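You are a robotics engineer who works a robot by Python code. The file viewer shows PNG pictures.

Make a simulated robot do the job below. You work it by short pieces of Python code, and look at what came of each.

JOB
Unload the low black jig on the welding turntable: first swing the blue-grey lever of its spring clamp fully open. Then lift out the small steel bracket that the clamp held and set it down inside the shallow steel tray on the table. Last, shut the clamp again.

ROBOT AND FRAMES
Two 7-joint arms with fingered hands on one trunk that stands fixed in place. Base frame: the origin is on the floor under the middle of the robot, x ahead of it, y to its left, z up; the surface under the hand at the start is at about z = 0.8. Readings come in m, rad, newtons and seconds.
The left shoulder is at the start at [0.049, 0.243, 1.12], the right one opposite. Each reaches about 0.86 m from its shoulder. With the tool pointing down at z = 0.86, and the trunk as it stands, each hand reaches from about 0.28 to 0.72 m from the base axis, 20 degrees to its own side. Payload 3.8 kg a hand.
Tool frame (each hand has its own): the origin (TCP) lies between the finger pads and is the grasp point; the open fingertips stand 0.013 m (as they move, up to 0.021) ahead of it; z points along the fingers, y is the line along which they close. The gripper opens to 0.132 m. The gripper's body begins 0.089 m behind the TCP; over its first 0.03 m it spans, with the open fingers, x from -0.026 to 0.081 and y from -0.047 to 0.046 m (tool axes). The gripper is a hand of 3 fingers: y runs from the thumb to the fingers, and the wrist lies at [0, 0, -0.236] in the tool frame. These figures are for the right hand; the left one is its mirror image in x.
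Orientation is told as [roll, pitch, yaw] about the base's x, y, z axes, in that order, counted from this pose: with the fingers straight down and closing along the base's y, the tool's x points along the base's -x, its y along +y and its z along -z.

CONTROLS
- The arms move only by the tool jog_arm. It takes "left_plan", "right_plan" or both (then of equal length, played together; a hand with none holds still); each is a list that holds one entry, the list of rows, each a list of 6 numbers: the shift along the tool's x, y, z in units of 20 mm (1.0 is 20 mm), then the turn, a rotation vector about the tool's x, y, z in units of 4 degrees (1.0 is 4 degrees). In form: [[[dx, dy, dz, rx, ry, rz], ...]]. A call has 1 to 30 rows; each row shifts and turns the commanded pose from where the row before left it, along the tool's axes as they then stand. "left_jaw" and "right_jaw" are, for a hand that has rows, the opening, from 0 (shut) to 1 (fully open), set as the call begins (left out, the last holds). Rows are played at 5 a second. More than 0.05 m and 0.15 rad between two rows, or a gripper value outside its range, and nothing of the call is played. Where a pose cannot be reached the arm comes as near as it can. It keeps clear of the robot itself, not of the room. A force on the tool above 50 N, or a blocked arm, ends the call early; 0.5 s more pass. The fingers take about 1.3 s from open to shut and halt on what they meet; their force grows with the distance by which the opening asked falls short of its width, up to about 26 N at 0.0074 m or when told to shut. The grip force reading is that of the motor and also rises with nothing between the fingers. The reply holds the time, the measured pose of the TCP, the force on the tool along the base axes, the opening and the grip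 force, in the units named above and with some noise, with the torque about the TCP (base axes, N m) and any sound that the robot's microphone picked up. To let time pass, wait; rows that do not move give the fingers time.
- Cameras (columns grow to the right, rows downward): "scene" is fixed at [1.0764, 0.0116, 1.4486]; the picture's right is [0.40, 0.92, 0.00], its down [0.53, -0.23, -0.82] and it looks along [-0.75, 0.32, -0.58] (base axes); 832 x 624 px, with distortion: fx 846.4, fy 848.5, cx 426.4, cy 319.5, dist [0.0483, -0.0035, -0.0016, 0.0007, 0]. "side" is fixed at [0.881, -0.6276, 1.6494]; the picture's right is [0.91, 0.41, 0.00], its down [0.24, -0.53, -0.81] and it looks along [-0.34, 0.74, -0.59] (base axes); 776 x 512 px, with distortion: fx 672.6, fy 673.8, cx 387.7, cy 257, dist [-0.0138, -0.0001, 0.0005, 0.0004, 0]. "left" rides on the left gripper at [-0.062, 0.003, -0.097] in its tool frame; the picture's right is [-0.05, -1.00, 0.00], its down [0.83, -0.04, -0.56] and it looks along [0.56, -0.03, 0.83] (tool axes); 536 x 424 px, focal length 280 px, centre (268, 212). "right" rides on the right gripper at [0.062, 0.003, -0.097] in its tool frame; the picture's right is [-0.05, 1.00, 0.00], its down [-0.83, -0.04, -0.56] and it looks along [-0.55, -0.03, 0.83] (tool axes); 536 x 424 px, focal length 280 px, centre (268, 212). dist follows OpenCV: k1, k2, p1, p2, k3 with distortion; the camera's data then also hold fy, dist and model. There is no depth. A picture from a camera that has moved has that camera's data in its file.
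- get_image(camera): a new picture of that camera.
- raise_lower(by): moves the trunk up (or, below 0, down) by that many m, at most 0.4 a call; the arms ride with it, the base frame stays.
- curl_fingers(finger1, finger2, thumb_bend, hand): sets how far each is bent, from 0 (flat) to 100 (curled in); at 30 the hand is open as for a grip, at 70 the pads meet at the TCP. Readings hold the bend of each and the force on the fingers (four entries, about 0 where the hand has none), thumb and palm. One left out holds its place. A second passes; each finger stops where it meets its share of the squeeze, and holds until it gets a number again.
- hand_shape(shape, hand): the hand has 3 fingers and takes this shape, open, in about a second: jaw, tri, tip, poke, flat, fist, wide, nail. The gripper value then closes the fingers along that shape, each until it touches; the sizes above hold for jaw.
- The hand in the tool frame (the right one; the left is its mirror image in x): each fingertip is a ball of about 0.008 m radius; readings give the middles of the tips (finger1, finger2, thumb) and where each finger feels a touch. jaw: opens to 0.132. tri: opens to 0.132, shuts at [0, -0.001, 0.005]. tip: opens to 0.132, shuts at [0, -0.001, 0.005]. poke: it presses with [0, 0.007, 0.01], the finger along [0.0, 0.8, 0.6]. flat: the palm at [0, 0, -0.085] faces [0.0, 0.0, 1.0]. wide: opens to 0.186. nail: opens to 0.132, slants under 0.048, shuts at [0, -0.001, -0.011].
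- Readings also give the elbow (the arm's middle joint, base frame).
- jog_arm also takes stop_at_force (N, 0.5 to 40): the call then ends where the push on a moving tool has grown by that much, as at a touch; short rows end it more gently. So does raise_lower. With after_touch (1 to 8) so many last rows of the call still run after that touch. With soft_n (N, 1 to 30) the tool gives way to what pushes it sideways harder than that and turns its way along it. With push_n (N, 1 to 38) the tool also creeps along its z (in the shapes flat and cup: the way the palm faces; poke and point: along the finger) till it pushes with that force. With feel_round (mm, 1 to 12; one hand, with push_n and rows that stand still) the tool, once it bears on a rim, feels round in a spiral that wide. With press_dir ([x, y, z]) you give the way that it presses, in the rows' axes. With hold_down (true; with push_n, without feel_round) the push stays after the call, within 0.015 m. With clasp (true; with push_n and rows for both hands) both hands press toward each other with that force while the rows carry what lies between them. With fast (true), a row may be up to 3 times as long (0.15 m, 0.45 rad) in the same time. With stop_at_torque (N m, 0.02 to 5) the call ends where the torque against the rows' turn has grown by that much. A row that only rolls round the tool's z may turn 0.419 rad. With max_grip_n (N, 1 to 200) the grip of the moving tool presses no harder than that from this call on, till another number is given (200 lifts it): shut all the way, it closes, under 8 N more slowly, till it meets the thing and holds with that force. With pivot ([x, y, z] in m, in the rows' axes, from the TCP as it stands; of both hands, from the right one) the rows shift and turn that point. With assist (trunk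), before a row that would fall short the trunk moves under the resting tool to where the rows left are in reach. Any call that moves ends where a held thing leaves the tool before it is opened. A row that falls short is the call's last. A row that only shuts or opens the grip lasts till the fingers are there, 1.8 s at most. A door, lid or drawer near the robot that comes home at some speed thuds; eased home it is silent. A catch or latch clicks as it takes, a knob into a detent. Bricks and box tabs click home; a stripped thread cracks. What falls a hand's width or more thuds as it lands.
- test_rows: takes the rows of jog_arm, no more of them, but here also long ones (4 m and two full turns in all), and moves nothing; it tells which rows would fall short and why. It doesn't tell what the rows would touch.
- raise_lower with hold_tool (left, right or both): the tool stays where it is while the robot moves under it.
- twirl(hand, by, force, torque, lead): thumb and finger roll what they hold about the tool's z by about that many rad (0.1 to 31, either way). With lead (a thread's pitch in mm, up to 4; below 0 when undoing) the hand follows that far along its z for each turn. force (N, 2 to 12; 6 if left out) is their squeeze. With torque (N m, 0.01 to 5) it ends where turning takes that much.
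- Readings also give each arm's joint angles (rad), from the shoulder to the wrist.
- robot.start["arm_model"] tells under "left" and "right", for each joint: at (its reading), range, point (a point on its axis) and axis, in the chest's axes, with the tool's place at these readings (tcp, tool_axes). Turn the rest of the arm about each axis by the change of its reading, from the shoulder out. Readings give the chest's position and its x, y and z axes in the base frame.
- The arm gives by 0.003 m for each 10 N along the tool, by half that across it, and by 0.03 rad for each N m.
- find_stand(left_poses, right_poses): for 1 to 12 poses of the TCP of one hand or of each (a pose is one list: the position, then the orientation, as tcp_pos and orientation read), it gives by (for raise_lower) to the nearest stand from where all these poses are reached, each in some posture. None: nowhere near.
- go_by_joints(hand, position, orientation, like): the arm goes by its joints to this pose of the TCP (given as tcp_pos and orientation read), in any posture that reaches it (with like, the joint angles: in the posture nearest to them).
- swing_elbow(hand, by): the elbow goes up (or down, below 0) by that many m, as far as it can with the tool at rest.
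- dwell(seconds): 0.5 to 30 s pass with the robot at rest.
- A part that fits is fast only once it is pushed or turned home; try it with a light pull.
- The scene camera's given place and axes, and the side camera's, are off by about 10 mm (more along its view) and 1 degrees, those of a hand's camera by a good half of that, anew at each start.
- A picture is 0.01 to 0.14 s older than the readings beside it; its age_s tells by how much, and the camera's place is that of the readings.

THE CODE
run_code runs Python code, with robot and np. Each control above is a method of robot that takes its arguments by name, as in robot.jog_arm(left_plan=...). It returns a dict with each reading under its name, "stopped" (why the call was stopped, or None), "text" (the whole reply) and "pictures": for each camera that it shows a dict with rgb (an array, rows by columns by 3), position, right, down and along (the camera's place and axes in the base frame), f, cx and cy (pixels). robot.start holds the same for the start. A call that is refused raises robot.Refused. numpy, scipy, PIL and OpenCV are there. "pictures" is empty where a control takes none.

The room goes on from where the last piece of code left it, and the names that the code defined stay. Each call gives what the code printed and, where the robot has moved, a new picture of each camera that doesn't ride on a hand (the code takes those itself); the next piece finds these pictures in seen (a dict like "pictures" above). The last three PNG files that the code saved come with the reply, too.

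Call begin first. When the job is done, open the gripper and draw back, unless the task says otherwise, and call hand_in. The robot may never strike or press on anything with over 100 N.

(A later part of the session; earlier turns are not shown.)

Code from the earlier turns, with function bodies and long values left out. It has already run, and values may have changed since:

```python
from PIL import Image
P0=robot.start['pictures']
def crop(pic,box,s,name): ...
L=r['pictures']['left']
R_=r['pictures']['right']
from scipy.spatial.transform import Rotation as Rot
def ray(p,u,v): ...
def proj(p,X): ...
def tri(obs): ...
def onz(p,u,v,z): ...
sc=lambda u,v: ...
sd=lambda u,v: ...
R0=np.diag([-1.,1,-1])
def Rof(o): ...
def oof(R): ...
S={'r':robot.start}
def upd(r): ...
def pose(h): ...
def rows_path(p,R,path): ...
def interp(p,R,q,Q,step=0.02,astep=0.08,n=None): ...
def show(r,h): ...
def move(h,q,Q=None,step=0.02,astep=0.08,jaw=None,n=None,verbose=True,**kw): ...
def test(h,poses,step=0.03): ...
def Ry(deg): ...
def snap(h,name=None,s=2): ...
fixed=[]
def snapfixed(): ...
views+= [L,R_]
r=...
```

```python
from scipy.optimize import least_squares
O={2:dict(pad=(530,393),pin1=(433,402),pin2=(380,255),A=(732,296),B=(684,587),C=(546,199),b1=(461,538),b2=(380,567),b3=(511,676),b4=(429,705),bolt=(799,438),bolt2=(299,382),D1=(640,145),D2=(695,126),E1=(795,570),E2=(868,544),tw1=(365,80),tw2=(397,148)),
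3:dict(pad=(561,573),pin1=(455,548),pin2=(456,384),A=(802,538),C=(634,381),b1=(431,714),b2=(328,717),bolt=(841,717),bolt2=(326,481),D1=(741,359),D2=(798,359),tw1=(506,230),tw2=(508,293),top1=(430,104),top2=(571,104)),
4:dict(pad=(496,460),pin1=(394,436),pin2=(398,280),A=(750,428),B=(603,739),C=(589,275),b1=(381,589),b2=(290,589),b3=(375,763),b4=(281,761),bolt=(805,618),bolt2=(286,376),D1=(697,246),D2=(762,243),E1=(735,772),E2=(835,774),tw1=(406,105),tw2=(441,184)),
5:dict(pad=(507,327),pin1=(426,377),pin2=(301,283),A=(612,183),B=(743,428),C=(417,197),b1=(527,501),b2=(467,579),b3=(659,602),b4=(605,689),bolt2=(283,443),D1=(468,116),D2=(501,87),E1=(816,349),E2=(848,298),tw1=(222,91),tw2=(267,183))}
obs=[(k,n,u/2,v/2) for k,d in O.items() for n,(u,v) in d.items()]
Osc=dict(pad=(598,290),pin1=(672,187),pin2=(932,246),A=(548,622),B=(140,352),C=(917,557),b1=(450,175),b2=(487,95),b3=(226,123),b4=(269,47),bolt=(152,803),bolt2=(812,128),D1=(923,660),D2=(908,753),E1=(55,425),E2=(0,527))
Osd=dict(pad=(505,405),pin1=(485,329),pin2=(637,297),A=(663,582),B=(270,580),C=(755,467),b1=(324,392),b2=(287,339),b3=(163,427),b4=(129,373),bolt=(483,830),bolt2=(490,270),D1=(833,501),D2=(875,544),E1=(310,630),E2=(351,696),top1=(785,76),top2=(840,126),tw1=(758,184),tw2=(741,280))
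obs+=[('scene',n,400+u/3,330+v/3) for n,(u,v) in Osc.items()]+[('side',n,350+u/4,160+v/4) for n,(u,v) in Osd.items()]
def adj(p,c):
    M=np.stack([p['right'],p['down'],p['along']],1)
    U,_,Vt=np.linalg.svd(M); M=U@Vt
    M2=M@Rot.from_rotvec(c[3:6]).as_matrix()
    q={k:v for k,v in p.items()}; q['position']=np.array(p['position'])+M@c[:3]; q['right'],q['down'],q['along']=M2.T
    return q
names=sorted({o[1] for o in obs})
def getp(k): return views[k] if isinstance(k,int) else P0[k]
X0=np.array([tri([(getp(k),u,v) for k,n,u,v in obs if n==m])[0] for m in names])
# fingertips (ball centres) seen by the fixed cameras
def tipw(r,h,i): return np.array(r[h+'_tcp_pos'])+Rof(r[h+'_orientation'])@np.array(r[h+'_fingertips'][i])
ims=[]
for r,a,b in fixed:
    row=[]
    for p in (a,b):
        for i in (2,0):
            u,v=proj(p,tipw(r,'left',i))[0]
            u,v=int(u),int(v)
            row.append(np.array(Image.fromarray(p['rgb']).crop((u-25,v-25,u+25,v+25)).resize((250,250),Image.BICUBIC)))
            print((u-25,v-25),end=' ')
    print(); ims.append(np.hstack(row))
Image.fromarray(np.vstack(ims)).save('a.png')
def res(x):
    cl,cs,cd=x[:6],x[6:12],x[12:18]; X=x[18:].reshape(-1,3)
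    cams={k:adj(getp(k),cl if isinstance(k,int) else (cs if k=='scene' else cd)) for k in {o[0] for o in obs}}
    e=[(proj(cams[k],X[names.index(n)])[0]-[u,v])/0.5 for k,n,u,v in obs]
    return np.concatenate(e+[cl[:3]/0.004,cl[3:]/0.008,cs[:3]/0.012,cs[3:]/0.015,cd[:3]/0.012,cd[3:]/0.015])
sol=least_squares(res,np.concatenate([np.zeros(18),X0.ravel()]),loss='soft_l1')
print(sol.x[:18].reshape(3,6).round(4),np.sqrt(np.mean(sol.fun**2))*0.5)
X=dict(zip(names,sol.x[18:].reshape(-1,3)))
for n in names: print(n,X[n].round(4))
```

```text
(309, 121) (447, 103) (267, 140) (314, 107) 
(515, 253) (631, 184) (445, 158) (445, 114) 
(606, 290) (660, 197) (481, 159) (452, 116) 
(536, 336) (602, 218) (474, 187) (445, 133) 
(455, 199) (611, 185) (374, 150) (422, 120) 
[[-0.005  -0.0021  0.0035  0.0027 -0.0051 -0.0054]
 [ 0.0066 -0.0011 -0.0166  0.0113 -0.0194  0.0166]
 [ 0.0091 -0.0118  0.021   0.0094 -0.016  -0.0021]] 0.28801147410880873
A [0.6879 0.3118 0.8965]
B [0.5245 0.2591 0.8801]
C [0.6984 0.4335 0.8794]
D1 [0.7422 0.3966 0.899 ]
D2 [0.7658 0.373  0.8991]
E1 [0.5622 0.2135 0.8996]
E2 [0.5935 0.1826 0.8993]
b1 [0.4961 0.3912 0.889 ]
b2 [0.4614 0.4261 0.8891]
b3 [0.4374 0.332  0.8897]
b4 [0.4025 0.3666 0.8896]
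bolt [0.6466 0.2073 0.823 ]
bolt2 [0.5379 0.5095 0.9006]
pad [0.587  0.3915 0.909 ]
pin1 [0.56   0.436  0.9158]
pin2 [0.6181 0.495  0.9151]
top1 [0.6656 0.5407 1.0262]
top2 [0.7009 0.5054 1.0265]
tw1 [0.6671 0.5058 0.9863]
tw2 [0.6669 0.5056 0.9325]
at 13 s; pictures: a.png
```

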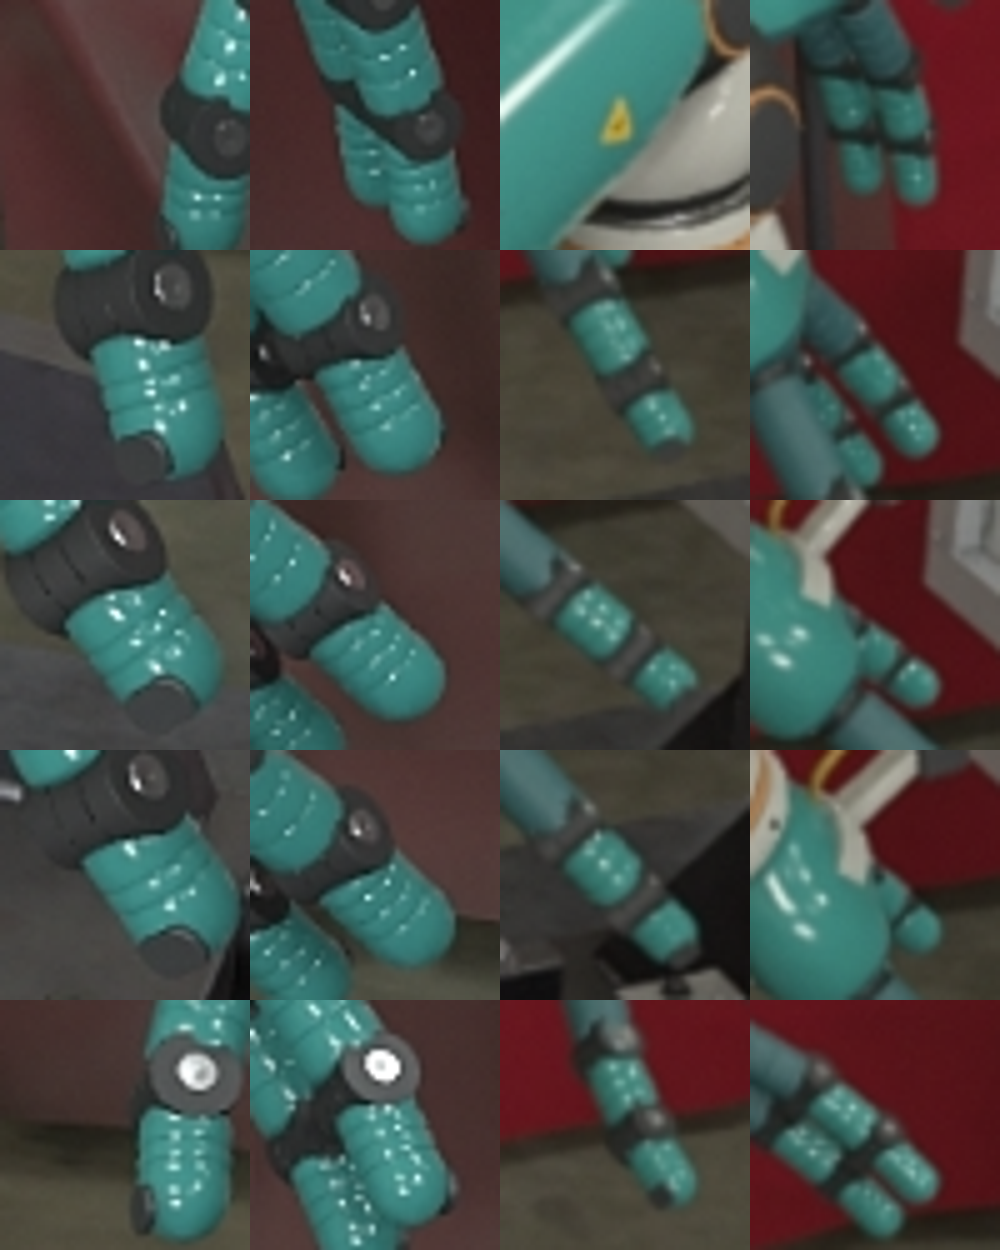

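```python
offs=[[(309,121),(447,103),(267,140),(314,107)],[(515,253),(631,184),(445,158),(445,114)],[(606,290),(660,197),(481,159),(452,116)],[(536,336),(602,218),(474,187),(445,133)],[(455,199),(611,185),(374,150),(422,120)]]
tt=[[None,(177,207),None,(165,183)],[(172,190),(145,178),(165,178),(165,182)],[(172,172),(148,174),(170,182),(165,183)],[(185,168),(159,172),(170,185),(168,179)],[(186,197),(157,184),(171,183),(167,180)]]
anch=[]
for k in range(5):
    for j in range(4):
        if tt[k][j]: anch.append(('scene' if j<2 else 'side',tipw(fixed[k][0],'left',2 if j%2==0 else 0),np.array(offs[k][j])+np.array(tt[k][j])/5))
def res2(x):
    cs=adj(P0['scene'],x[6:12]); cd=adj(P0['side'],x[12:18])
    return np.concatenate([res(x)]+[(proj(cs if c=='scene' else cd,W)[0]-uv)/1.0 for c,W,uv in anch])
sol=least_squares(res2,sol.x,loss='soft_l1')
print(sol.x[:18].reshape(3,6).round(4),np.sqrt(np.mean(sol.fun**2))*0.5, sol.fun[-36:].round(1))
X=dict(zip(names,sol.x[18:].reshape(-1,3)))
CAL={'left':sol.x[:6],'scene':sol.x[6:12],'side':sol.x[12:18]}
SC=adj(P0['scene'],CAL['scene']); SD=adj(P0['side'],CAL['side'])
V=lambda k:adj(views[k],CAL['left'])
du=X['C']-X['B']; ang=np.arctan2(du[1],du[0]); print('ang',np.degrees(ang))
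U=np.array([np.cos(ang),np.sin(ang),0]); Vv=np.array([-np.sin(ang),np.cos(ang),0]); Z=np.array([0,0,1.])
J=np.stack([U,Vv,Z],1); Oj=np.array([X['pad'][0],X['pad'][1],0])
toJ=lambda p:(np.array(p)-Oj)@J
frJ=lambda p:Oj+J@np.array(p,float)
print(Oj)
for n in names: print(n,X[n].round(4),toJ(X[n]).round(4))
def cropv(k,box,s):
    im=Image.fromarray(views[k]['rgb']).crop(box); return im.resize((im.width*s,im.height*s),Image.BICUBIC)
cropv(3,(190,160,440,420),4).save('a.png');cropv(4,(170,110,420,370),4).save('b.png');cropv(5,(110,80,410,260),4).save('c.png')
```

```text
[[-0.004  -0.0014  0.0019  0.0018 -0.0045 -0.0009]
 [-0.0034 -0.0027 -0.0236  0.0094 -0.0114  0.0154]
 [ 0.001  -0.0035  0.0113  0.0146 -0.0113 -0.0017]] 0.33192012922016184 [-1.6 -0.8 -0.8  0.1  0.4 -1.3  1.5  1.1  0.4  1.1  0.4  0.4 -1.2 -1.
  0.7  0.1  0.1  0.2  0.4 -0.  -1.4 -0.7 -0.1  1.1 -0.1  0.6  0.1  0.5
 -1.5 -1.3 -0.3 -0.4 -1.2 -0.2 -0.6 -0. ]
ang 44.87656707741583
[0.58666146 0.39005806 0.        ]
A [0.6881 0.3092 0.8952] [ 0.0148 -0.1289  0.8952]
B [0.5231 0.2567 0.8783] [-0.1392 -0.0497  0.8783]
C [0.6992 0.4319 0.8784] [ 0.1093 -0.0497  0.8784]
D1 [0.7432 0.3945 0.898 ] [ 0.1141 -0.1073  0.898 ]
D2 [0.7668 0.3706 0.8981] [ 0.114  -0.1409  0.8981]
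E1 [0.5609 0.2103 0.8979] [-0.145  -0.1092  0.8979]
E2 [0.5924 0.1789 0.8976] [-0.1449 -0.1536  0.8976]
b1 [0.495  0.3902 0.8877] [-0.0648  0.0648  0.8877]
b2 [0.4602 0.4256 0.8879] [-0.0646  0.1144  0.8879]
b3 [0.4354 0.3307 0.8881] [-0.149   0.0647  0.8881]
b4 [0.4003 0.3659 0.888 ] [-0.1491  0.1143  0.888 ]
bolt [0.6461 0.2037 0.8208] [-0.0894 -0.174   0.8208]
bolt2 [0.5377 0.5092 0.9   ] [0.0493 0.1189 0.9   ]
pad [0.5867 0.3901 0.9081] [0.     0.     0.9081]
pin1 [0.5598 0.4351 0.9151] [0.0127 0.0509 0.9151]
pin2 [0.6186 0.4942 0.9146] [0.0961 0.0513 0.9146]
top1 [0.6664 0.5395 1.0266] [0.1619 0.0497 1.0266]
top2 [0.7018 0.504  1.0268] [ 1.6200e-01 -5.0000e-04  1.0268e+00]
tw1 [0.6679 0.5048 0.9862] [0.1385 0.024  0.9862]
tw2 [0.6677 0.5046 0.9321] [0.1382 0.024  0.9321]
at 13 s; pictures: a.png, b.png, c.png
```

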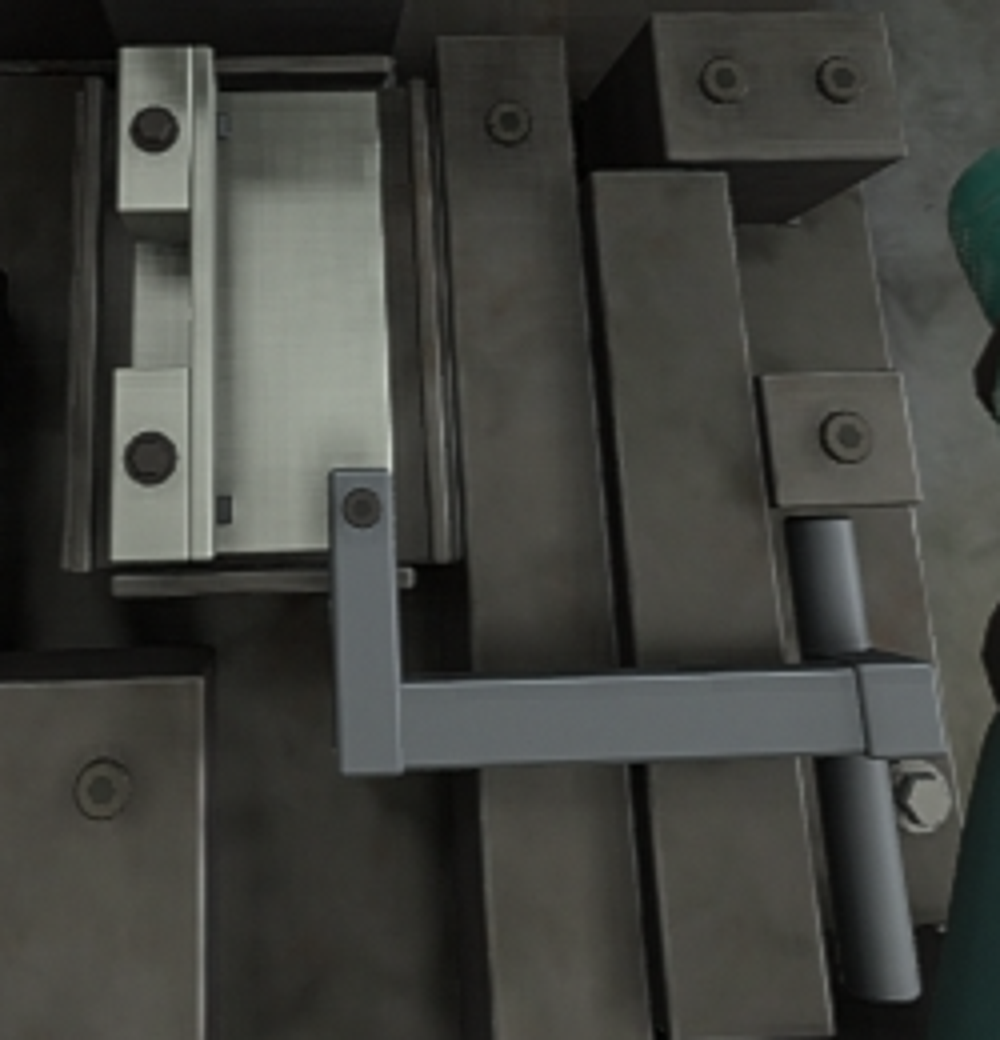

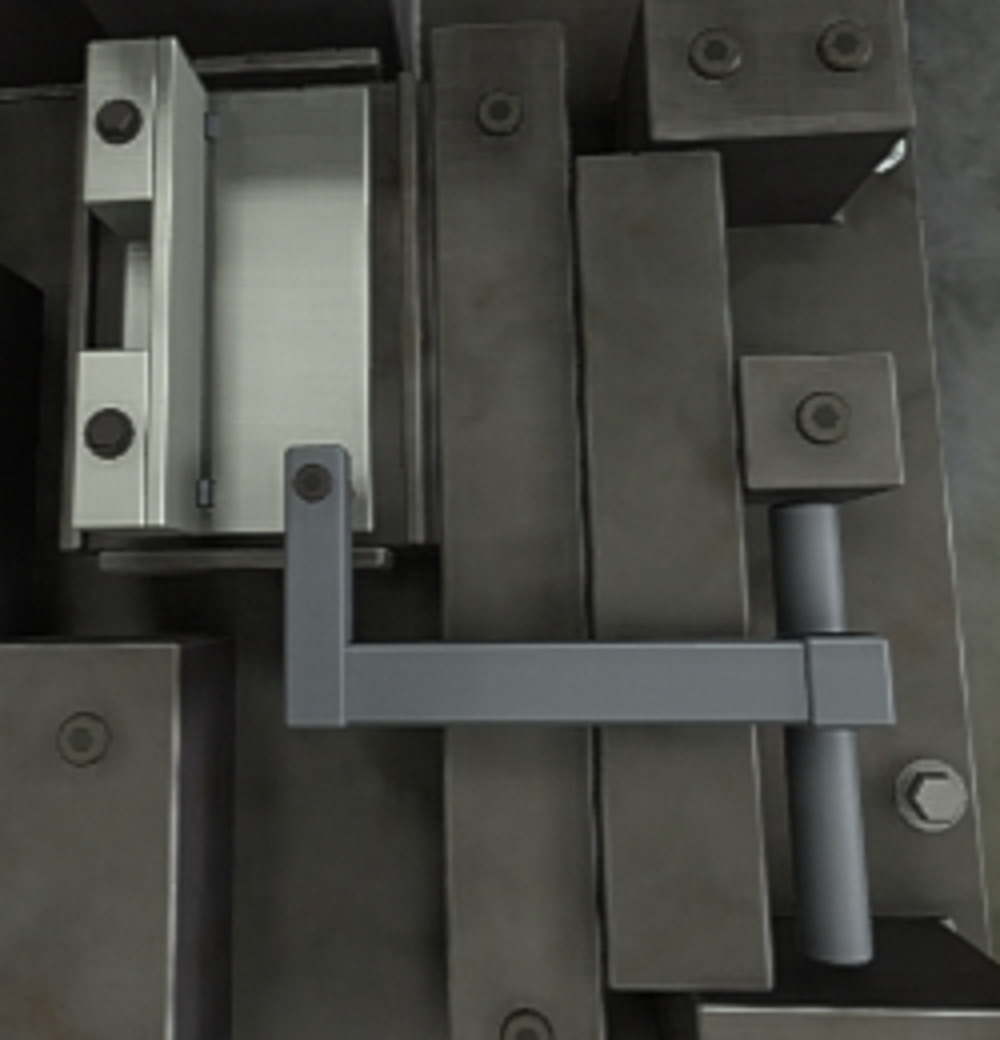

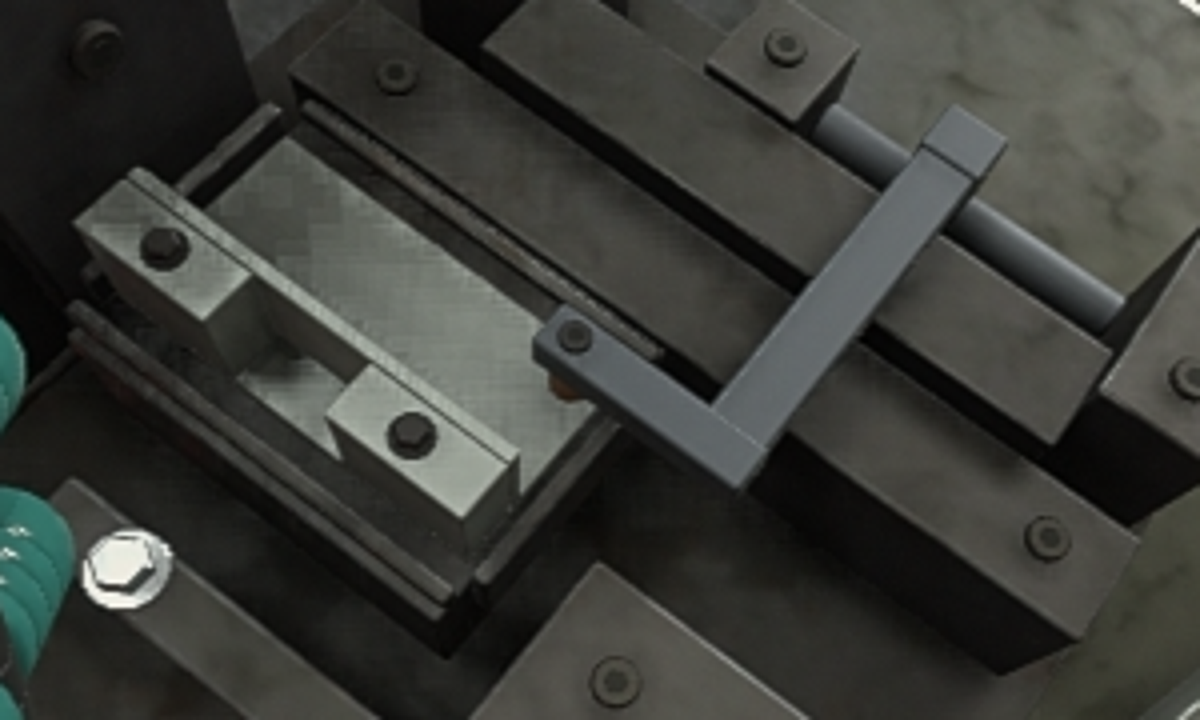

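```python
v3=lambda u,v:(V(3),190+u/4,160+v/4)
v4=lambda u,v:(V(4),170+u/4,110+v/4)
v5=lambda u,v:(V(5),110+u/4,80+v/4)
sc=lambda u,v:(SC,400+u/3,330+v/3)
sd=lambda u,v:(SD,350+u/4,160+v/4)
F={'lev_elbow_out':[v3(342,773),v4(287,726),v5(740,490),sc(425,243)],
'lev_elbow_in':[v3(402,685),v4(346,646),v5(713,407),sc(468,283)],
'lev_tip_far':[v3(331,470),v4(287,447),v5(533,342)],
'lev_tip_near':[v3(388,470),v4(346,447),v5(565,305)],
'heel_+u':[v3(932,664),v4(887,640),v5(955,105),sc(360,560)],
'heel_-u':[v3(945,755),v4(893,722),v5(1006,140),sc(290,542)],
'shaft_+u':[v3(818,525),v4(803,510),v5(826,117),sc(470,640)],
'shaft_-u':[v3(878,990),v4(836,955),sc(116,540)],
'br_plate_+u-v':[v3(378,92),v4(367,87),v5(287,137),sc(968,478)],
'br_plate_-u-v':[v4(372,529),sc(553,374)],
'web_top_+u-v':[v3(211,47),v4(175,38),v5(137,168),sc(1005,293)],
'web_top_-u-v':[v3(212,558),v4(163,526),v5(519,452),sc(592,205)],
'lug2_+u+v':[v3(121,47),v4(88,42),v5(77,220),sc(1011,251)],
'lug2_-u+v':[v3(119,210),v4(85,202),v5(203,320),sc(868,220)],
'lug1_+u+v':[v3(116,369),v4(79,352),v5(327,413),sc(742,191)],
'lug1_-u+v':[v3(112,560),v4(73,527),v5(464,519),sc(608,163)],
'lug1_+u-v':[v3(188,369),v4(146,352),v5(370,365)],
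'lug2_-u-v':[v3(188,210),v4(151,201),v5(250,272)],
'rail1_+u+v':[v3(438,38),v4(433,27),v5(290,70)],
'rail2_+u+v':[v3(594,173),v4(578,157),v5(483,45),sc(846,568)],
'rail2_-u-v':[v4(771,988),v5(1110,353),sc(124,466)],
'blk_+u-v':[v3(204,679),v4(180,645),v5(598,564),sc(500,238)],
'nest_+u':[v3(390,62),v4(378,52),v5(275,105)],
}
G={}
for k,o in F.items():
    P,e=tri(o); G[k]=toJ(P); print(k,G[k].round(4),np.round(e,4))
for a,b in [((302,402),(303,327)),((387,449),(380,326)),((250,567),(383,408)),((160,497),(297,409))]:
    P,e=tri([(SC,*a),(SD,*b)]);print('tray',P.round(4),toJ(P).round(3),np.round(e,4))
print('gusset',[toJ(tri([(SC,*a),(SD,*b)])[0]).round(3) for a,b in [((482,263),(366,207.5)),((555,281),(407,206.5))]])
print('tower',[toJ(tri([(V(3),*a),(SD,*b)])[0]).round(3) for a,b in [((312.5,79),(350+822/4,160+155/4)),((188.5,79),(350+725/4,160+75/4))]])
```

```text
lev_elbow_out [-0.06    0.0068  0.9044] [0.0003 0.0004 0.0008 0.0007]
lev_elbow_in [-0.041 -0.008  0.905] [0.0006 0.0005 0.0003 0.0002]
lev_tip_far [0.0089 0.0072 0.9036] [0.0003 0.0007 0.0004]
lev_tip_near [ 0.0089 -0.0076  0.9031] [0.0006 0.0005 0.0001]
heel_+u [-0.0402 -0.1362  0.9066] [0.0003 0.0003 0.0006 0.0009]
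heel_-u [-0.0599 -0.1363  0.9062] [0.0007 0.0009 0.0004 0.0005]
shaft_+u [-0.0073 -0.1277  0.8782] [0.0014 0.0006 0.0016 0.0007]
shaft_-u [-0.1191 -0.1273  0.8757] [0.0009 0.0004 0.0008]
br_plate_+u-v [ 0.1194 -0.0111  0.8775] [0.0007 0.0004 0.0006 0.0007]
br_plate_-u-v [-0.01   -0.0116  0.8782] [0.0003 0.0003]
web_top_+u-v [0.1194 0.037  0.9128] [0.001  0.0007 0.001  0.0012]
web_top_-u-v [-0.0108  0.0369  0.9116] [0.0007 0.0003 0.0004 0.0002]
lug2_+u+v [0.1194 0.0598 0.913 ] [0.0004 0.0004 0.0007 0.0006]
lug2_-u+v [0.0749 0.0599 0.9122] [0.0004 0.0002 0.0001 0.0007]
lug1_+u+v [0.034  0.0598 0.9126] [0.0002 0.0003 0.0008 0.0007]
lug1_-u+v [-0.0108  0.06    0.912 ] [0.0003 0.0003 0.0006 0.0005]
lug1_+u-v [0.0339 0.0424 0.9118] [0.0004 0.0001 0.0003]
lug2_-u-v [0.0744 0.0421 0.9127] [0.0003 0.0004 0.0006]
rail1_+u+v [ 0.1378 -0.0311  0.8748] [0.0005 0.0009 0.0004]
rail2_+u+v [ 0.0901 -0.071   0.8879] [0.0005 0.0005 0.0002 0.0001]
rail2_-u-v [-0.123  -0.1085  0.8876] [0.0003 0.0002 0.0002]
blk_+u-v [-0.0411  0.0403  0.8847] [0.0007 0.0006 0.0007 0.0005]
nest_+u [ 0.1275 -0.0152  0.8814] [0.0006 0.0008 0.0003]
tray [0.3413 0.1559 0.8363] [-0.339  0.007  0.836] [0.0026 0.0026]
tray [0.469  0.2114 0.8459] [-0.209 -0.044  0.846] [0.001 0.001]
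tray [0.5543 0.0439 0.8383] [-0.267 -0.222  0.838] [0.0014 0.0014]
tray [ 0.4334 -0.0176  0.8408] [-0.396 -0.181  0.841] [0.0009 0.0009]
gusset [array([-0.17 ,  0.145,  0.978]), array([-0.086,  0.143,  0.968])]
tower [array([ 0.141, -0.019,  1.025]), array([0.142, 0.068, 1.022])]
at 13 s; pictures: none, as the robot has not moved
```

```python
HV,HZ=-0.127,0.876
def lev(phi,u=-0.05,v=-0.012,z=0.899):
    a=np.radians(phi); dv,dz=v-HV,z-HZ
    return np.array([u,HV+dv*np.cos(a)-dz*np.sin(a),HZ+dv*np.sin(a)+dz*np.cos(a)])
def RJ(zj,yj):
    z=np.array(zj,float);z/=np.linalg.norm(z); y=np.array(yj,float); y=y-z*(y@z); y/=np.linalg.norm(y)
    return J@np.stack([np.cross(y,z),y,z],1)
def levR(phi,tilt=25):
    a=np.radians(phi); t=np.radians(tilt)
    return RJ([np.cos(t),0,-np.sin(t)],[0,-np.sin(a),np.cos(a)])
for h in ['right','left']:
    ps=[[*frJ(lev(f)),*oof(levR(f))] for f in (0,30,60,90,110,125)]
    print(h,robot.find_stand(**{h+'_poses':[[float(x) for x in p] for p in ps]})['text'])
    for p in ps: print('  ',np.round(p,3),robot.find_stand(**{h+'_poses':[[float(x) for x in p]]})['text'])
r=move('left',[0.45,0.47,1.13],Rof([-0.25,-0.85,-0.1]))
r=upd(robot.jog_arm(right_plan=[[[0]*6]*6],right_jaw=0.15)); print(r['text'])
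a,b=snapfixed()
im=Image.fromarray(a['rgb']).crop((60,130,300,380)).resize((960,1000),Image.BICUBIC)
from PIL import ImageDraw
d=ImageDraw.Draw(im); p,R=pose('right')
for y in np.arange(-0.06,0.061,0.02):
    for z in np.arange(-0.12,0.021,0.02):
        u,v=proj(SC,p+R@[0,y,z])[0]; u=(u-60)*4; v=(v-130)*4; d.ellipse((u-3,v-3,u+3,v+3),fill='red' if abs(y)>1e-6 and abs(z)>1e-6 else 'yellow')
im.save('a.png')
```

```text
right by: -0.1
   [ 0.56   0.346  0.899  1.134  0.    -0.788] by: -0.2
   [ 0.579  0.327  0.953  1.066  0.509 -1.051] by: -0.1
   [ 0.614  0.291  0.987  0.783  0.932 -1.467] by: -0.1
   [ 0.657  0.248  0.991  0.     1.134 -2.358] by: -0.1
   [ 0.684  0.222  0.976 -0.592  1.037 -3.021] by: -0.1
   [ 0.701  0.205  0.957 -0.855  0.871  2.942] by: -0.1
left by: -0.2
   [ 0.56   0.346  0.899  1.134  0.    -0.788] by: 0.0
   [ 0.579  0.327  0.953  1.066  0.509 -1.051] by: 0.0
   [ 0.614  0.291  0.987  0.783  0.932 -1.467] by: -0.1
   [ 0.657  0.248  0.991  0.     1.134 -2.358] by: 0.0
   [ 0.684  0.222  0.976 -0.592  1.037 -3.021] by: -0.2
   [ 0.701  0.205  0.957 -0.855  0.871  2.942] by: -0.2
t 14.1 stop None left pos [0.4492, 0.4682, 1.1299] ori [-0.245, -0.85, -0.107] F [0.3, -0.1, 0.5] T [-0.01, -0.02, 0.01] w 0.1319 g 0.0 ff [0.0, 0.0, 0.0, 0.0, 0.1, 0.1]
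clock: 17.2
left_tcp_pos: [0.4493, 0.4682, 1.1298]
left_orientation: [-0.245, -0.851, -0.103]
left_ft_force: [-1.2, 1.0, -0.3]
left_mean force: [-0.05, 0.24, 0.02]
left_ft_torque: [-0.02, 0.01, -0.02]
left_grip_width: 0.1319
left_grasp_force: 0.1
left_shape: jaw
left_bend: [30.0, 30.0, 30.0]
left_finger forces: [0.0, 0.0, 0.0, 0.1, 0.0, 0.1]
left_fingertips: [[-0.012, 0.074, 0.0051], [0.0118, 0.0743, 0.0049], [-0.0002, -0.0748, 0.004]]
left_joint angles: [-0.696, 1.557, 1.374, 1.845, -1.114, 1.047, -1.648]
left_elbow: [0.0035, 0.5615, 1.182]
right_tcp_pos: [0.4382, 0.0341, 1.0554]
right_orientation: [0.0, 0.002, -0.002]
right_ft_force: [0.5, 0.6, -0.3]
right_mean force: [-0.11, 0.03, 0.08]
right_ft_torque: [0.01, 0.03, 0.0]
right_grip_width: 0.0207
right_grasp_force: 0.1
right_shape: jaw
right_bend: [64.0, 64.0, 64.0]
right_finger forces: [0.1, 0.1, 0.0, 0.0, 0.0, 0.0]
right_fingertips: [[0.0114, 0.0185, 0.0041], [-0.0123, 0.0178, 0.0046], [0.0005, -0.0188, 0.0035]]
right_joint angles: [2.093, 0.607, -1.141, 1.574, 1.812, -1.768, -0.099]
right_elbow: [0.3811, -0.2523, 1.2259]
right joints allow a turn about the tool's z of: [3.665, -2.793]
trunk travel left (down, up): [-0.425, 0.057]
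chest position: [0.022, -0.0008, 1.13]
chest axes: [[0.9416, 0.0, -0.3367], [0.0, 1.0, 0.0], [0.3367, 0.0, 0.9416]]
at 17 s; pictures: scene, side, a.png
```

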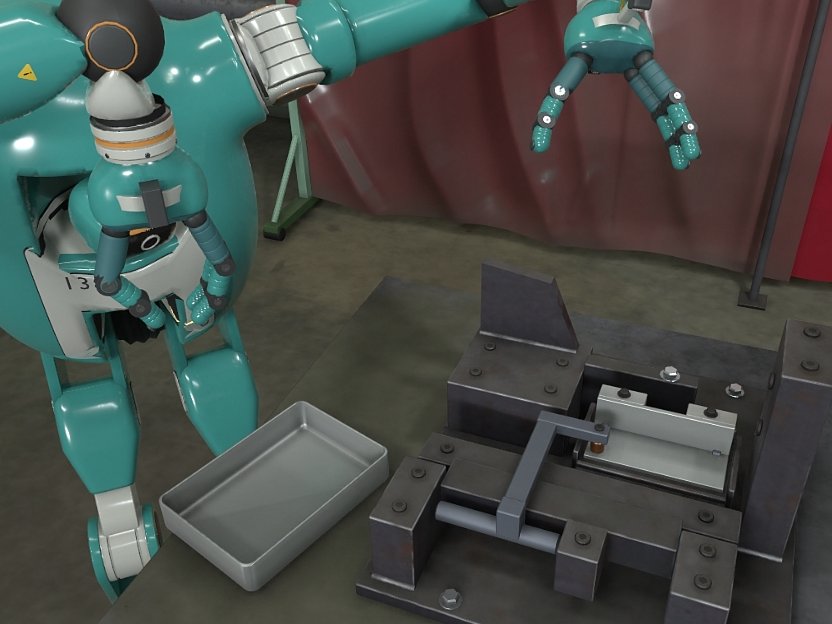

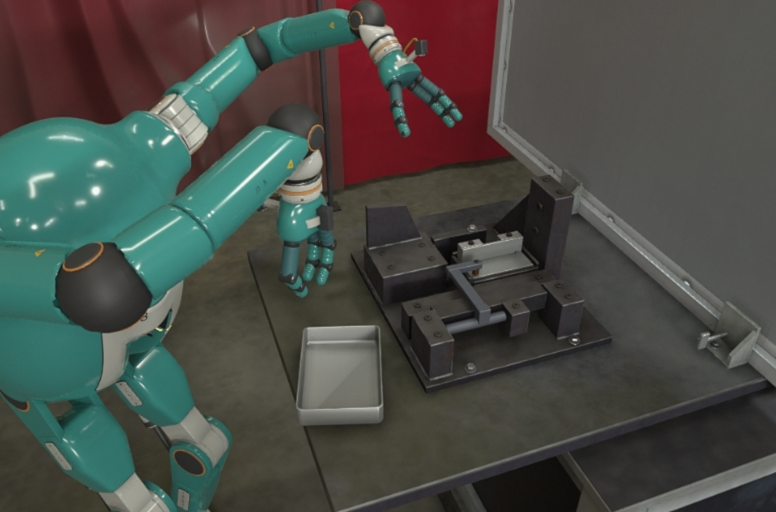

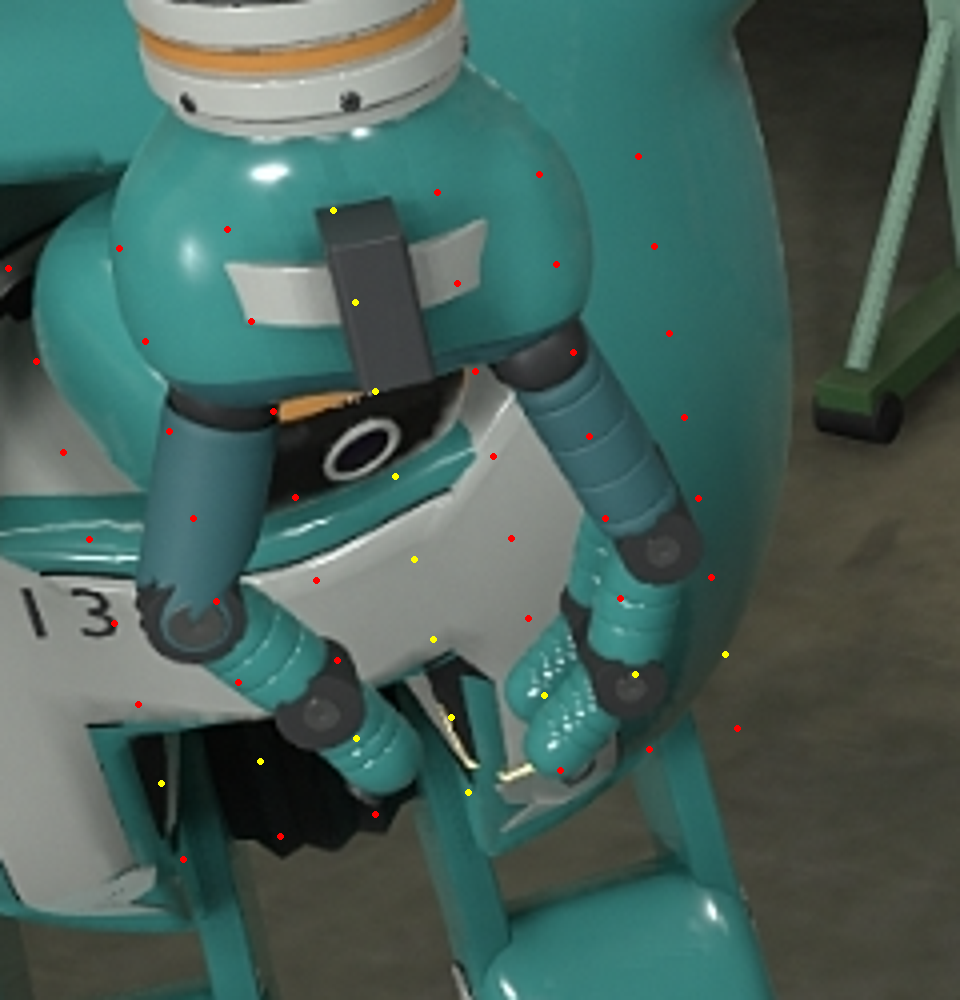

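```python
AM=robot.start['arm_model']
def chest(r=None):
    r=r or S['r']; return np.array(r['chest position']),np.array(r['chest axes']).T
def fk(h,q,ch=None,full=False):
    m=AM[h]; Rm=np.eye(3); t=np.zeros(3); pts=[]
    for i in range(7):
        a=np.array(m['axis'][i]); a=a/np.linalg.norm(a); p=np.array(m['point'][i])
        pts.append(Rm@p+t)
        Ri=Rot.from_rotvec(a*(q[i]-m['at'][i])).as_matrix()
        t=t+Rm@(p-Ri@p); Rm=Rm@Ri
    c,C=ch or chest()
    P=c+C@(Rm@np.array(m['tcp'])+t); Q=C@Rm@np.array(m['tool_axes']).T
    if full: return P,Q,[c+C@p for p in pts]
    return P,Q
def ik(h,P,Q,q0,ch=None,w=0.002):
    lo,hi=np.array(AM[h]['range']).T; q0=np.clip(q0,lo+0.031,hi-0.031)
    def f(q):
        p,R=fk(h,q,ch); return np.concatenate([p-P,0.2*Rot.from_matrix(R@Q.T).as_rotvec(),w*(q-q0)])
    s=least_squares(f,q0,bounds=(lo+0.03,hi-0.03),max_nfev=60)
    return s.x,np.linalg.norm(s.fun[:6])
for h in ('left','right'): print(fk(h,S['r'][h+'_joint angles'])[0],pose(h)[0])
r=upd(robot.raise_lower(by=-0.1,hold_tool='both')); print(r['text'])
for h in ('left','right'): print(fk(h,S['r'][h+'_joint angles'])[0],pose(h)[0])
```

```text
[0.44968511 0.46751073 1.13038721] [0.4493 0.4682 1.1298]
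[0.43822358 0.0324238  1.05494934] [0.4382 0.0341 1.0554]
clock: 19.2
left_tcp_pos: [0.4506, 0.4691, 1.1308]
left_orientation: [-0.245, -0.852, -0.103]
left_ft_force: [-0.3, 0.3, -0.7]
left_ft_torque: [-0.04, -0.02, 0.01]
left_grip_width: 0.1319
left_grasp_force: 0.0
left_shape: jaw
left_bend: [30.0, 30.0, 30.0]
left_finger forces: [0.0, 0.1, 0.0, 0.0, 0.1, 0.1]
left_fingertips: [[-0.012, 0.074, 0.0051], [0.0118, 0.0743, 0.0049], [-0.0002, -0.0748, 0.004]]
left_joint angles: [-0.6, 1.611, 1.817, 1.691, -1.101, 1.381, -1.548]
left_elbow: [0.0568, 0.5602, 1.0902]
right_tcp_pos: [0.4371, 0.0331, 1.0575]
right_orientation: [0.0, 0.0, -0.002]
right_ft_force: [0.5, 0.4, 0.0]
right_ft_torque: [0.01, 0.0, 0.0]
right_grip_width: 0.0207
right_grasp_force: 0.1
right_shape: jaw
right_bend: [64.0, 64.0, 64.0]
right_finger forces: [0.0, 0.0, 0.1, 0.0, 0.1, 0.0]
right_fingertips: [[0.0114, 0.0185, 0.0041], [-0.0123, 0.0178, 0.0046], [0.0005, -0.0188, 0.0035]]
right_joint angles: [2.438, 0.625, -1.018, 1.464, 1.925, -1.977, -0.054]
right_elbow: [0.3964, -0.2352, 1.1649]
trunk travel left (down, up): [-0.325, 0.157]
chest position: [0.0508, 0.0004, 1.0267]
chest axes: [[0.8589, 0.0, -0.5121], [0.0, 1.0, 0.0], [0.5121, 0.0, 0.8589]]
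[0.45067376 0.46844334 1.13130353] [0.4506 0.4691 1.1308]
[0.43802813 0.03348434 1.05673061] [0.4371 0.0331 1.0575]
at 19 s; pictures: scene, side
```

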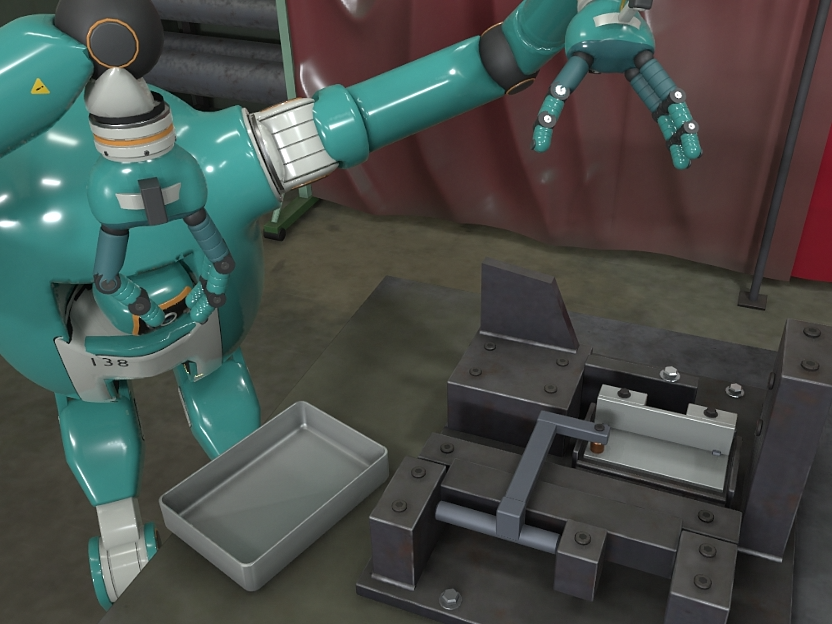

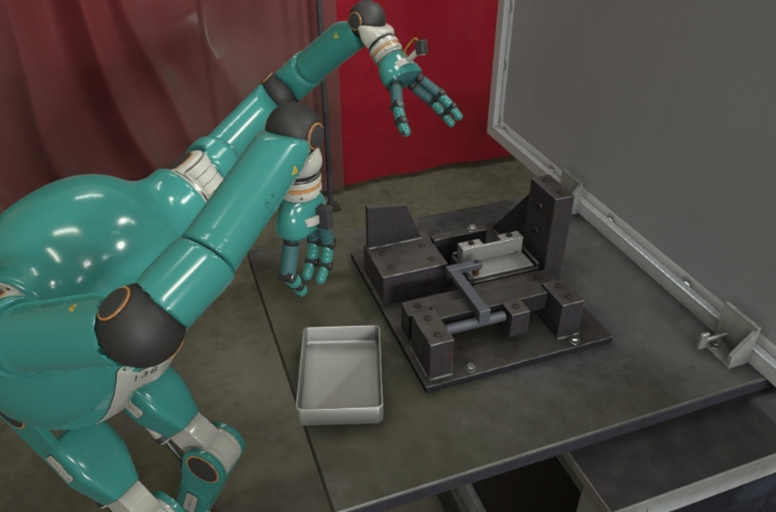

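```python
rng=np.random.default_rng(0)
def search(h,poses,ch=None,n=14,seeds=()):
    lo,hi=np.array(AM[h]['range']).T; out=[]
    for q0 in list(seeds)+[rng.uniform(lo,hi) for _ in range(n)]:
        q=np.array(q0); qs=[];es=[]
        for P,Q in poses:
            q,e=ik(h,P,Q,q,ch); 
            if not qs: q,e=ik(h,P,Q,q,ch)
            qs.append(q);es.append(e)
            if e>0.03: break
        if len(qs)==len(poses): out.append((max(es),np.array(qs)))
    out.sort(key=lambda x:x[0]); return out
np.set_printoptions(linewidth=200,suppress=True,precision=4)
phis=(0,20,40,60,80,100,115)
for h in ('right','left'):
  for tilt in (25,):
    out=search(h,[(frJ(lev(f)),levR(f,tilt)) for f in phis],seeds=[S['r'][h+'_joint angles']])
    print(h,tilt,len(out))
    for e,qs in out[:6]:
        print(round(e,4),qs[0].round(2),qs[-1].round(2),'elbow',fk(h,qs[0],full=True)[2][3].round(2),fk(h,qs[-1],full=True)[2][3].round(2))
```

```text
right 25 8
0.0 [ 1.87  0.02 -1.02  1.29 -2.83  1.01 -2.22] [ 1.69 -0.06 -0.19  1.26 -2.82  1.15 -1.15] elbow [ 0.38 -0.1   0.94] [ 0.36 -0.1   0.9 ]
0.0 [ 1.85  0.01 -0.99  1.29  0.3  -1.02  0.89] [ 1.68 -0.08 -0.16  1.26  0.3  -1.16  1.97] elbow [ 0.37 -0.09  0.93] [ 0.36 -0.1   0.89]
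0.0 [ 1.86  0.02 -1.01  1.29 -2.83  1.02 -2.23] [ 1.69 -0.07 -0.18  1.26 -2.83  1.15 -1.16] elbow [ 0.37 -0.1   0.94] [ 0.36 -0.1   0.9 ]
0.0 [ 1.92  0.05 -1.09  1.29  0.36 -0.99  1.  ] [ 1.7   0.   -0.28  1.26  0.38 -1.13  2.06] elbow [ 0.38 -0.1   0.95] [ 0.37 -0.12  0.9 ]
0.0 [ 2.02  0.1  -1.23  1.3   0.43 -0.94  1.14] [ 1.74  0.12 -0.45  1.26  0.49 -1.07  2.2 ] elbow [ 0.39 -0.1   0.99] [ 0.39 -0.14  0.92]
0.0 [ 2.29  0.14 -1.57  1.3  -2.58  0.8  -1.66] [ 1.92  0.36 -0.88  1.27 -2.41  0.88 -0.62] elbow [ 0.39 -0.1   1.06] [ 0.42 -0.19  0.98]
left 25 6
0.0 [ 1.87  1.36 -1.39  2.28  0.55 -1.98  2.01] [ 2.35  0.88 -1.71  1.61  0.84 -1.79 -0.02] elbow [0.32 0.47 1.06] [0.39 0.32 1.13]
0.0 [ 1.05  0.01  0.18  2.24 -0.86 -1.67  0.29] [ 1.54  0.28 -0.25  1.58 -0.62 -1.93 -1.15] elbow [0.25 0.19 0.74] [0.38 0.22 0.87]
0.0 [ 2.78  1.1  -2.53  2.26  0.86 -1.53  2.53] [ 2.79  0.64 -2.43  1.6   1.3  -1.33  0.23] elbow [0.32 0.38 1.22] [0.36 0.23 1.24]
0.0001 [ 1.87  1.36 -1.38  2.28 -2.59  1.98 -1.13] [ 2.67  0.75 -2.21  1.6  -1.99  1.49 -2.97] elbow [0.32 0.47 1.06] [0.37 0.27 1.21]
0.0211 [ 2.81 -0.37  2.54  2.25  2.83  0.36  1.64] [ 2.84 -0.37  2.54  1.54  0.21  0.42  2.31] elbow [ 0.28 -0.02  1.14] [ 0.27 -0.02  1.15]
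0.0211 [ 2.81 -0.37  2.54  2.25  2.83  0.36  1.64] [ 2.84 -0.37  2.54  1.54  0.21  0.42  2.31] elbow [ 0.28 -0.02  1.14] [ 0.27 -0.02  1.15]
at 19 s; pictures: none, as the robot has not moved
```

```python
TILT=21
def levR2(phi,tilt=None):
    return Rot.from_rotvec(U*np.radians(phi)).as_matrix()@levR(0,tilt or TILT)
gp=lambda f:frJ(lev(f,u=-0.052,v=-0.010,z=0.9005))
out=search('right',[(gp(f),levR2(f)) for f in phis],n=0,seeds=[[2.29,0.14,-1.57,1.3,0.56,-0.8,1.48],S['r']['right_joint angles']])
for e,qs in out: print(e); print(qs.round(2)); print([fk('right',q,full=True)[2][3].round(2) for q in qs])
pre=frJ([-0.10,-0.010,0.99])
def test2(h,poses,ns):
    p,R=pose(h); path=[]; a,A=p,R
    for (q,Q),n in zip(poses,ns):
        path+=interp(a,A,np.array(q,float),Q,n=n); a,A=np.array(q,float),Q
    r=robot.test_rows(**{h+'_plan':[rows_path(p,R,path)]}); print(r['text']); return r
test2('right',[(pre,levR2(0)),(frJ([-0.09,-0.01,0.905]),levR2(0))]+[(gp(f),levR2(f)) for f in phis],[10,3]+[2]*7);
```

```text
2.955244011551956e-05
[[ 1.86  0.05 -1.08  1.33  0.23 -0.98  1.02]
 [ 1.82  0.09 -0.91  1.37  0.39 -0.9   1.1 ]
 [ 1.76  0.14 -0.76  1.38  0.56 -0.8   1.16]
 [ 1.7   0.16 -0.63  1.36  0.76 -0.7   1.19]
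 [ 1.63  0.17 -0.51  1.3   1.   -0.59  1.17]
 [ 1.55  0.13 -0.37  1.21  1.28 -0.53  1.07]
 [ 1.49  0.07 -0.25  1.13  1.48 -0.52  0.98]]
[array([ 0.38, -0.1 ,  0.94]), array([ 0.38, -0.12,  0.93]), array([ 0.39, -0.14,  0.92]), array([ 0.39, -0.16,  0.9 ]), array([ 0.38, -0.17,  0.88]), array([ 0.37, -0.17,  0.86]), array([ 0.35, -0.16,  0.84])]
3.521408521252942e-05
[[ 2.25  0.15 -1.56  1.34  0.42 -0.83  1.56]
 [ 2.18  0.26 -1.42  1.38  0.49 -0.7   1.67]
 [ 2.1   0.35 -1.28  1.39  0.58 -0.55  1.76]
 [ 2.01  0.42 -1.18  1.37  0.71 -0.38  1.85]
 [ 1.94  0.47 -1.15  1.31  0.87 -0.18  1.94]
 [ 1.9   0.5  -1.21  1.23  1.    0.06  2.12]
 [ 1.85  0.5  -1.24  1.15  1.06  0.23  2.29]]
[array([ 0.39, -0.1 ,  1.05]), array([ 0.41, -0.14,  1.04]), array([ 0.42, -0.17,  1.03]), array([ 0.42, -0.2 ,  1.01]), array([ 0.42, -0.22,  0.99]), array([ 0.42, -0.24,  0.98]), array([ 0.41, -0.24,  0.96])]
every row is in reach
right fingertips at the last pose, as now bent (base frame): [[0.712, 0.208, 0.974], [0.705, 0.215, 0.952], [0.677, 0.223, 0.978]]
at 19 s; pictures: scene, side
```

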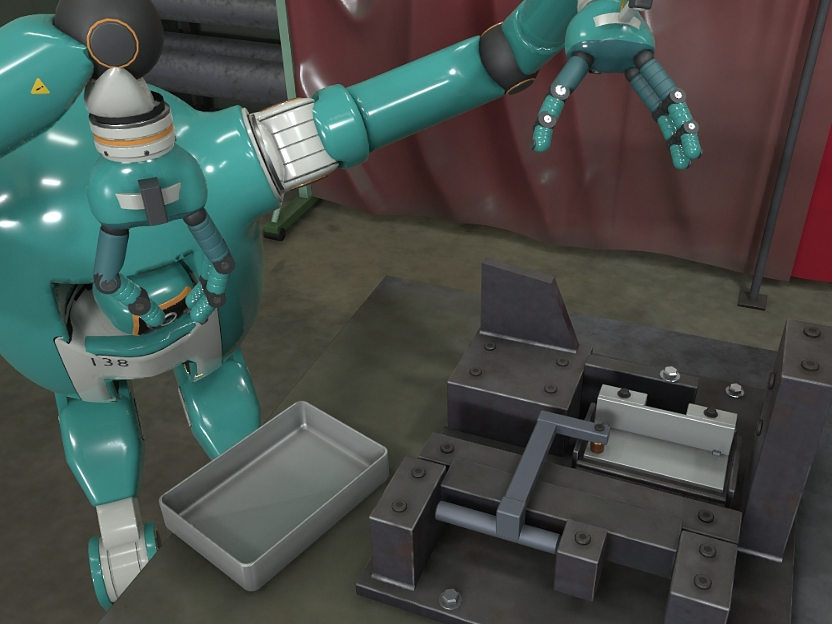

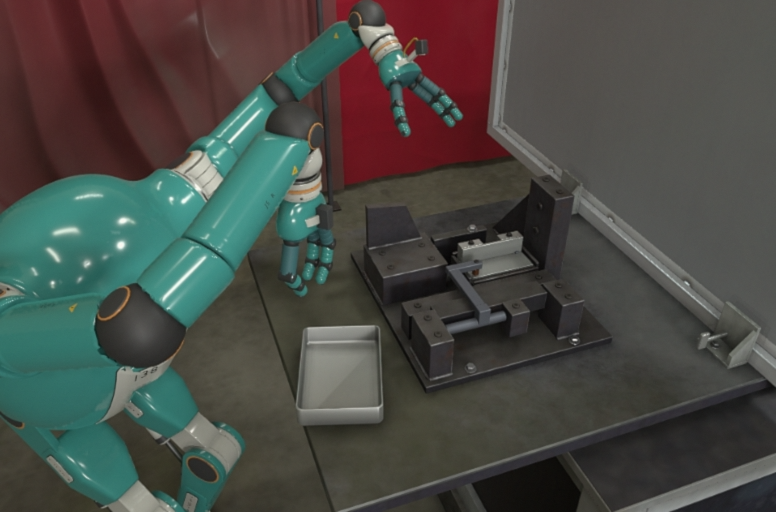

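```python
def extra(r,h):
    print('  J',toJ(r[h+'_tcp_pos']).round(4),'q',r[h+'_joint angles'],'elbow',r[h+'_elbow'],'chest',r['chest position'])
    keys=('left','right','clock','trunk','chest')
    for l in r['text'].split('\n'):
        if not l.startswith(keys): print('  >>',l)
r=move('right',pre,levR2(0),jaw=0.3); extra(r,'right')
r=upd(robot.dwell(seconds=0.5)); show(r,'right')
snap('right','a.png'); snap('left','b.png');
```

```text
t 23.3 stop None right pos [0.5233, 0.3123, 0.988] ori [1.203, 0.0, -0.787] F [0.7, -0.1, -0.8] T [-0.02, 0.0, 0.02] w 0.0398 g 0.0 ff [0.1, 0.0, 0.0, 0.0, 0.0, 0.1]
  J [-0.0998 -0.0104  0.988 ] q [2.213, 0.274, -1.271, 1.597, 0.52, -1.077, 1.312] elbow [0.4067, -0.1392, 1.059] chest [0.0508, 0.0003, 1.0266]
t 23.8 stop None right pos [0.5228, 0.3126, 0.988] ori [1.203, 0.0, -0.787] F [0.8, 0.0, 0.4] T [-0.01, -0.01, -0.01] w 0.0398 g 0.1 ff [0.0, 0.0, 0.0, 0.0, 0.0, 0.0]
view 6 [0.4144 0.2931 1.0274] [ 0.934  0.148 -0.327]
view 7 [0.4242 0.4988 1.2386] [ 0.209 -0.254 -0.944]
at 24 s; pictures: scene, side, a.png, b.png
```

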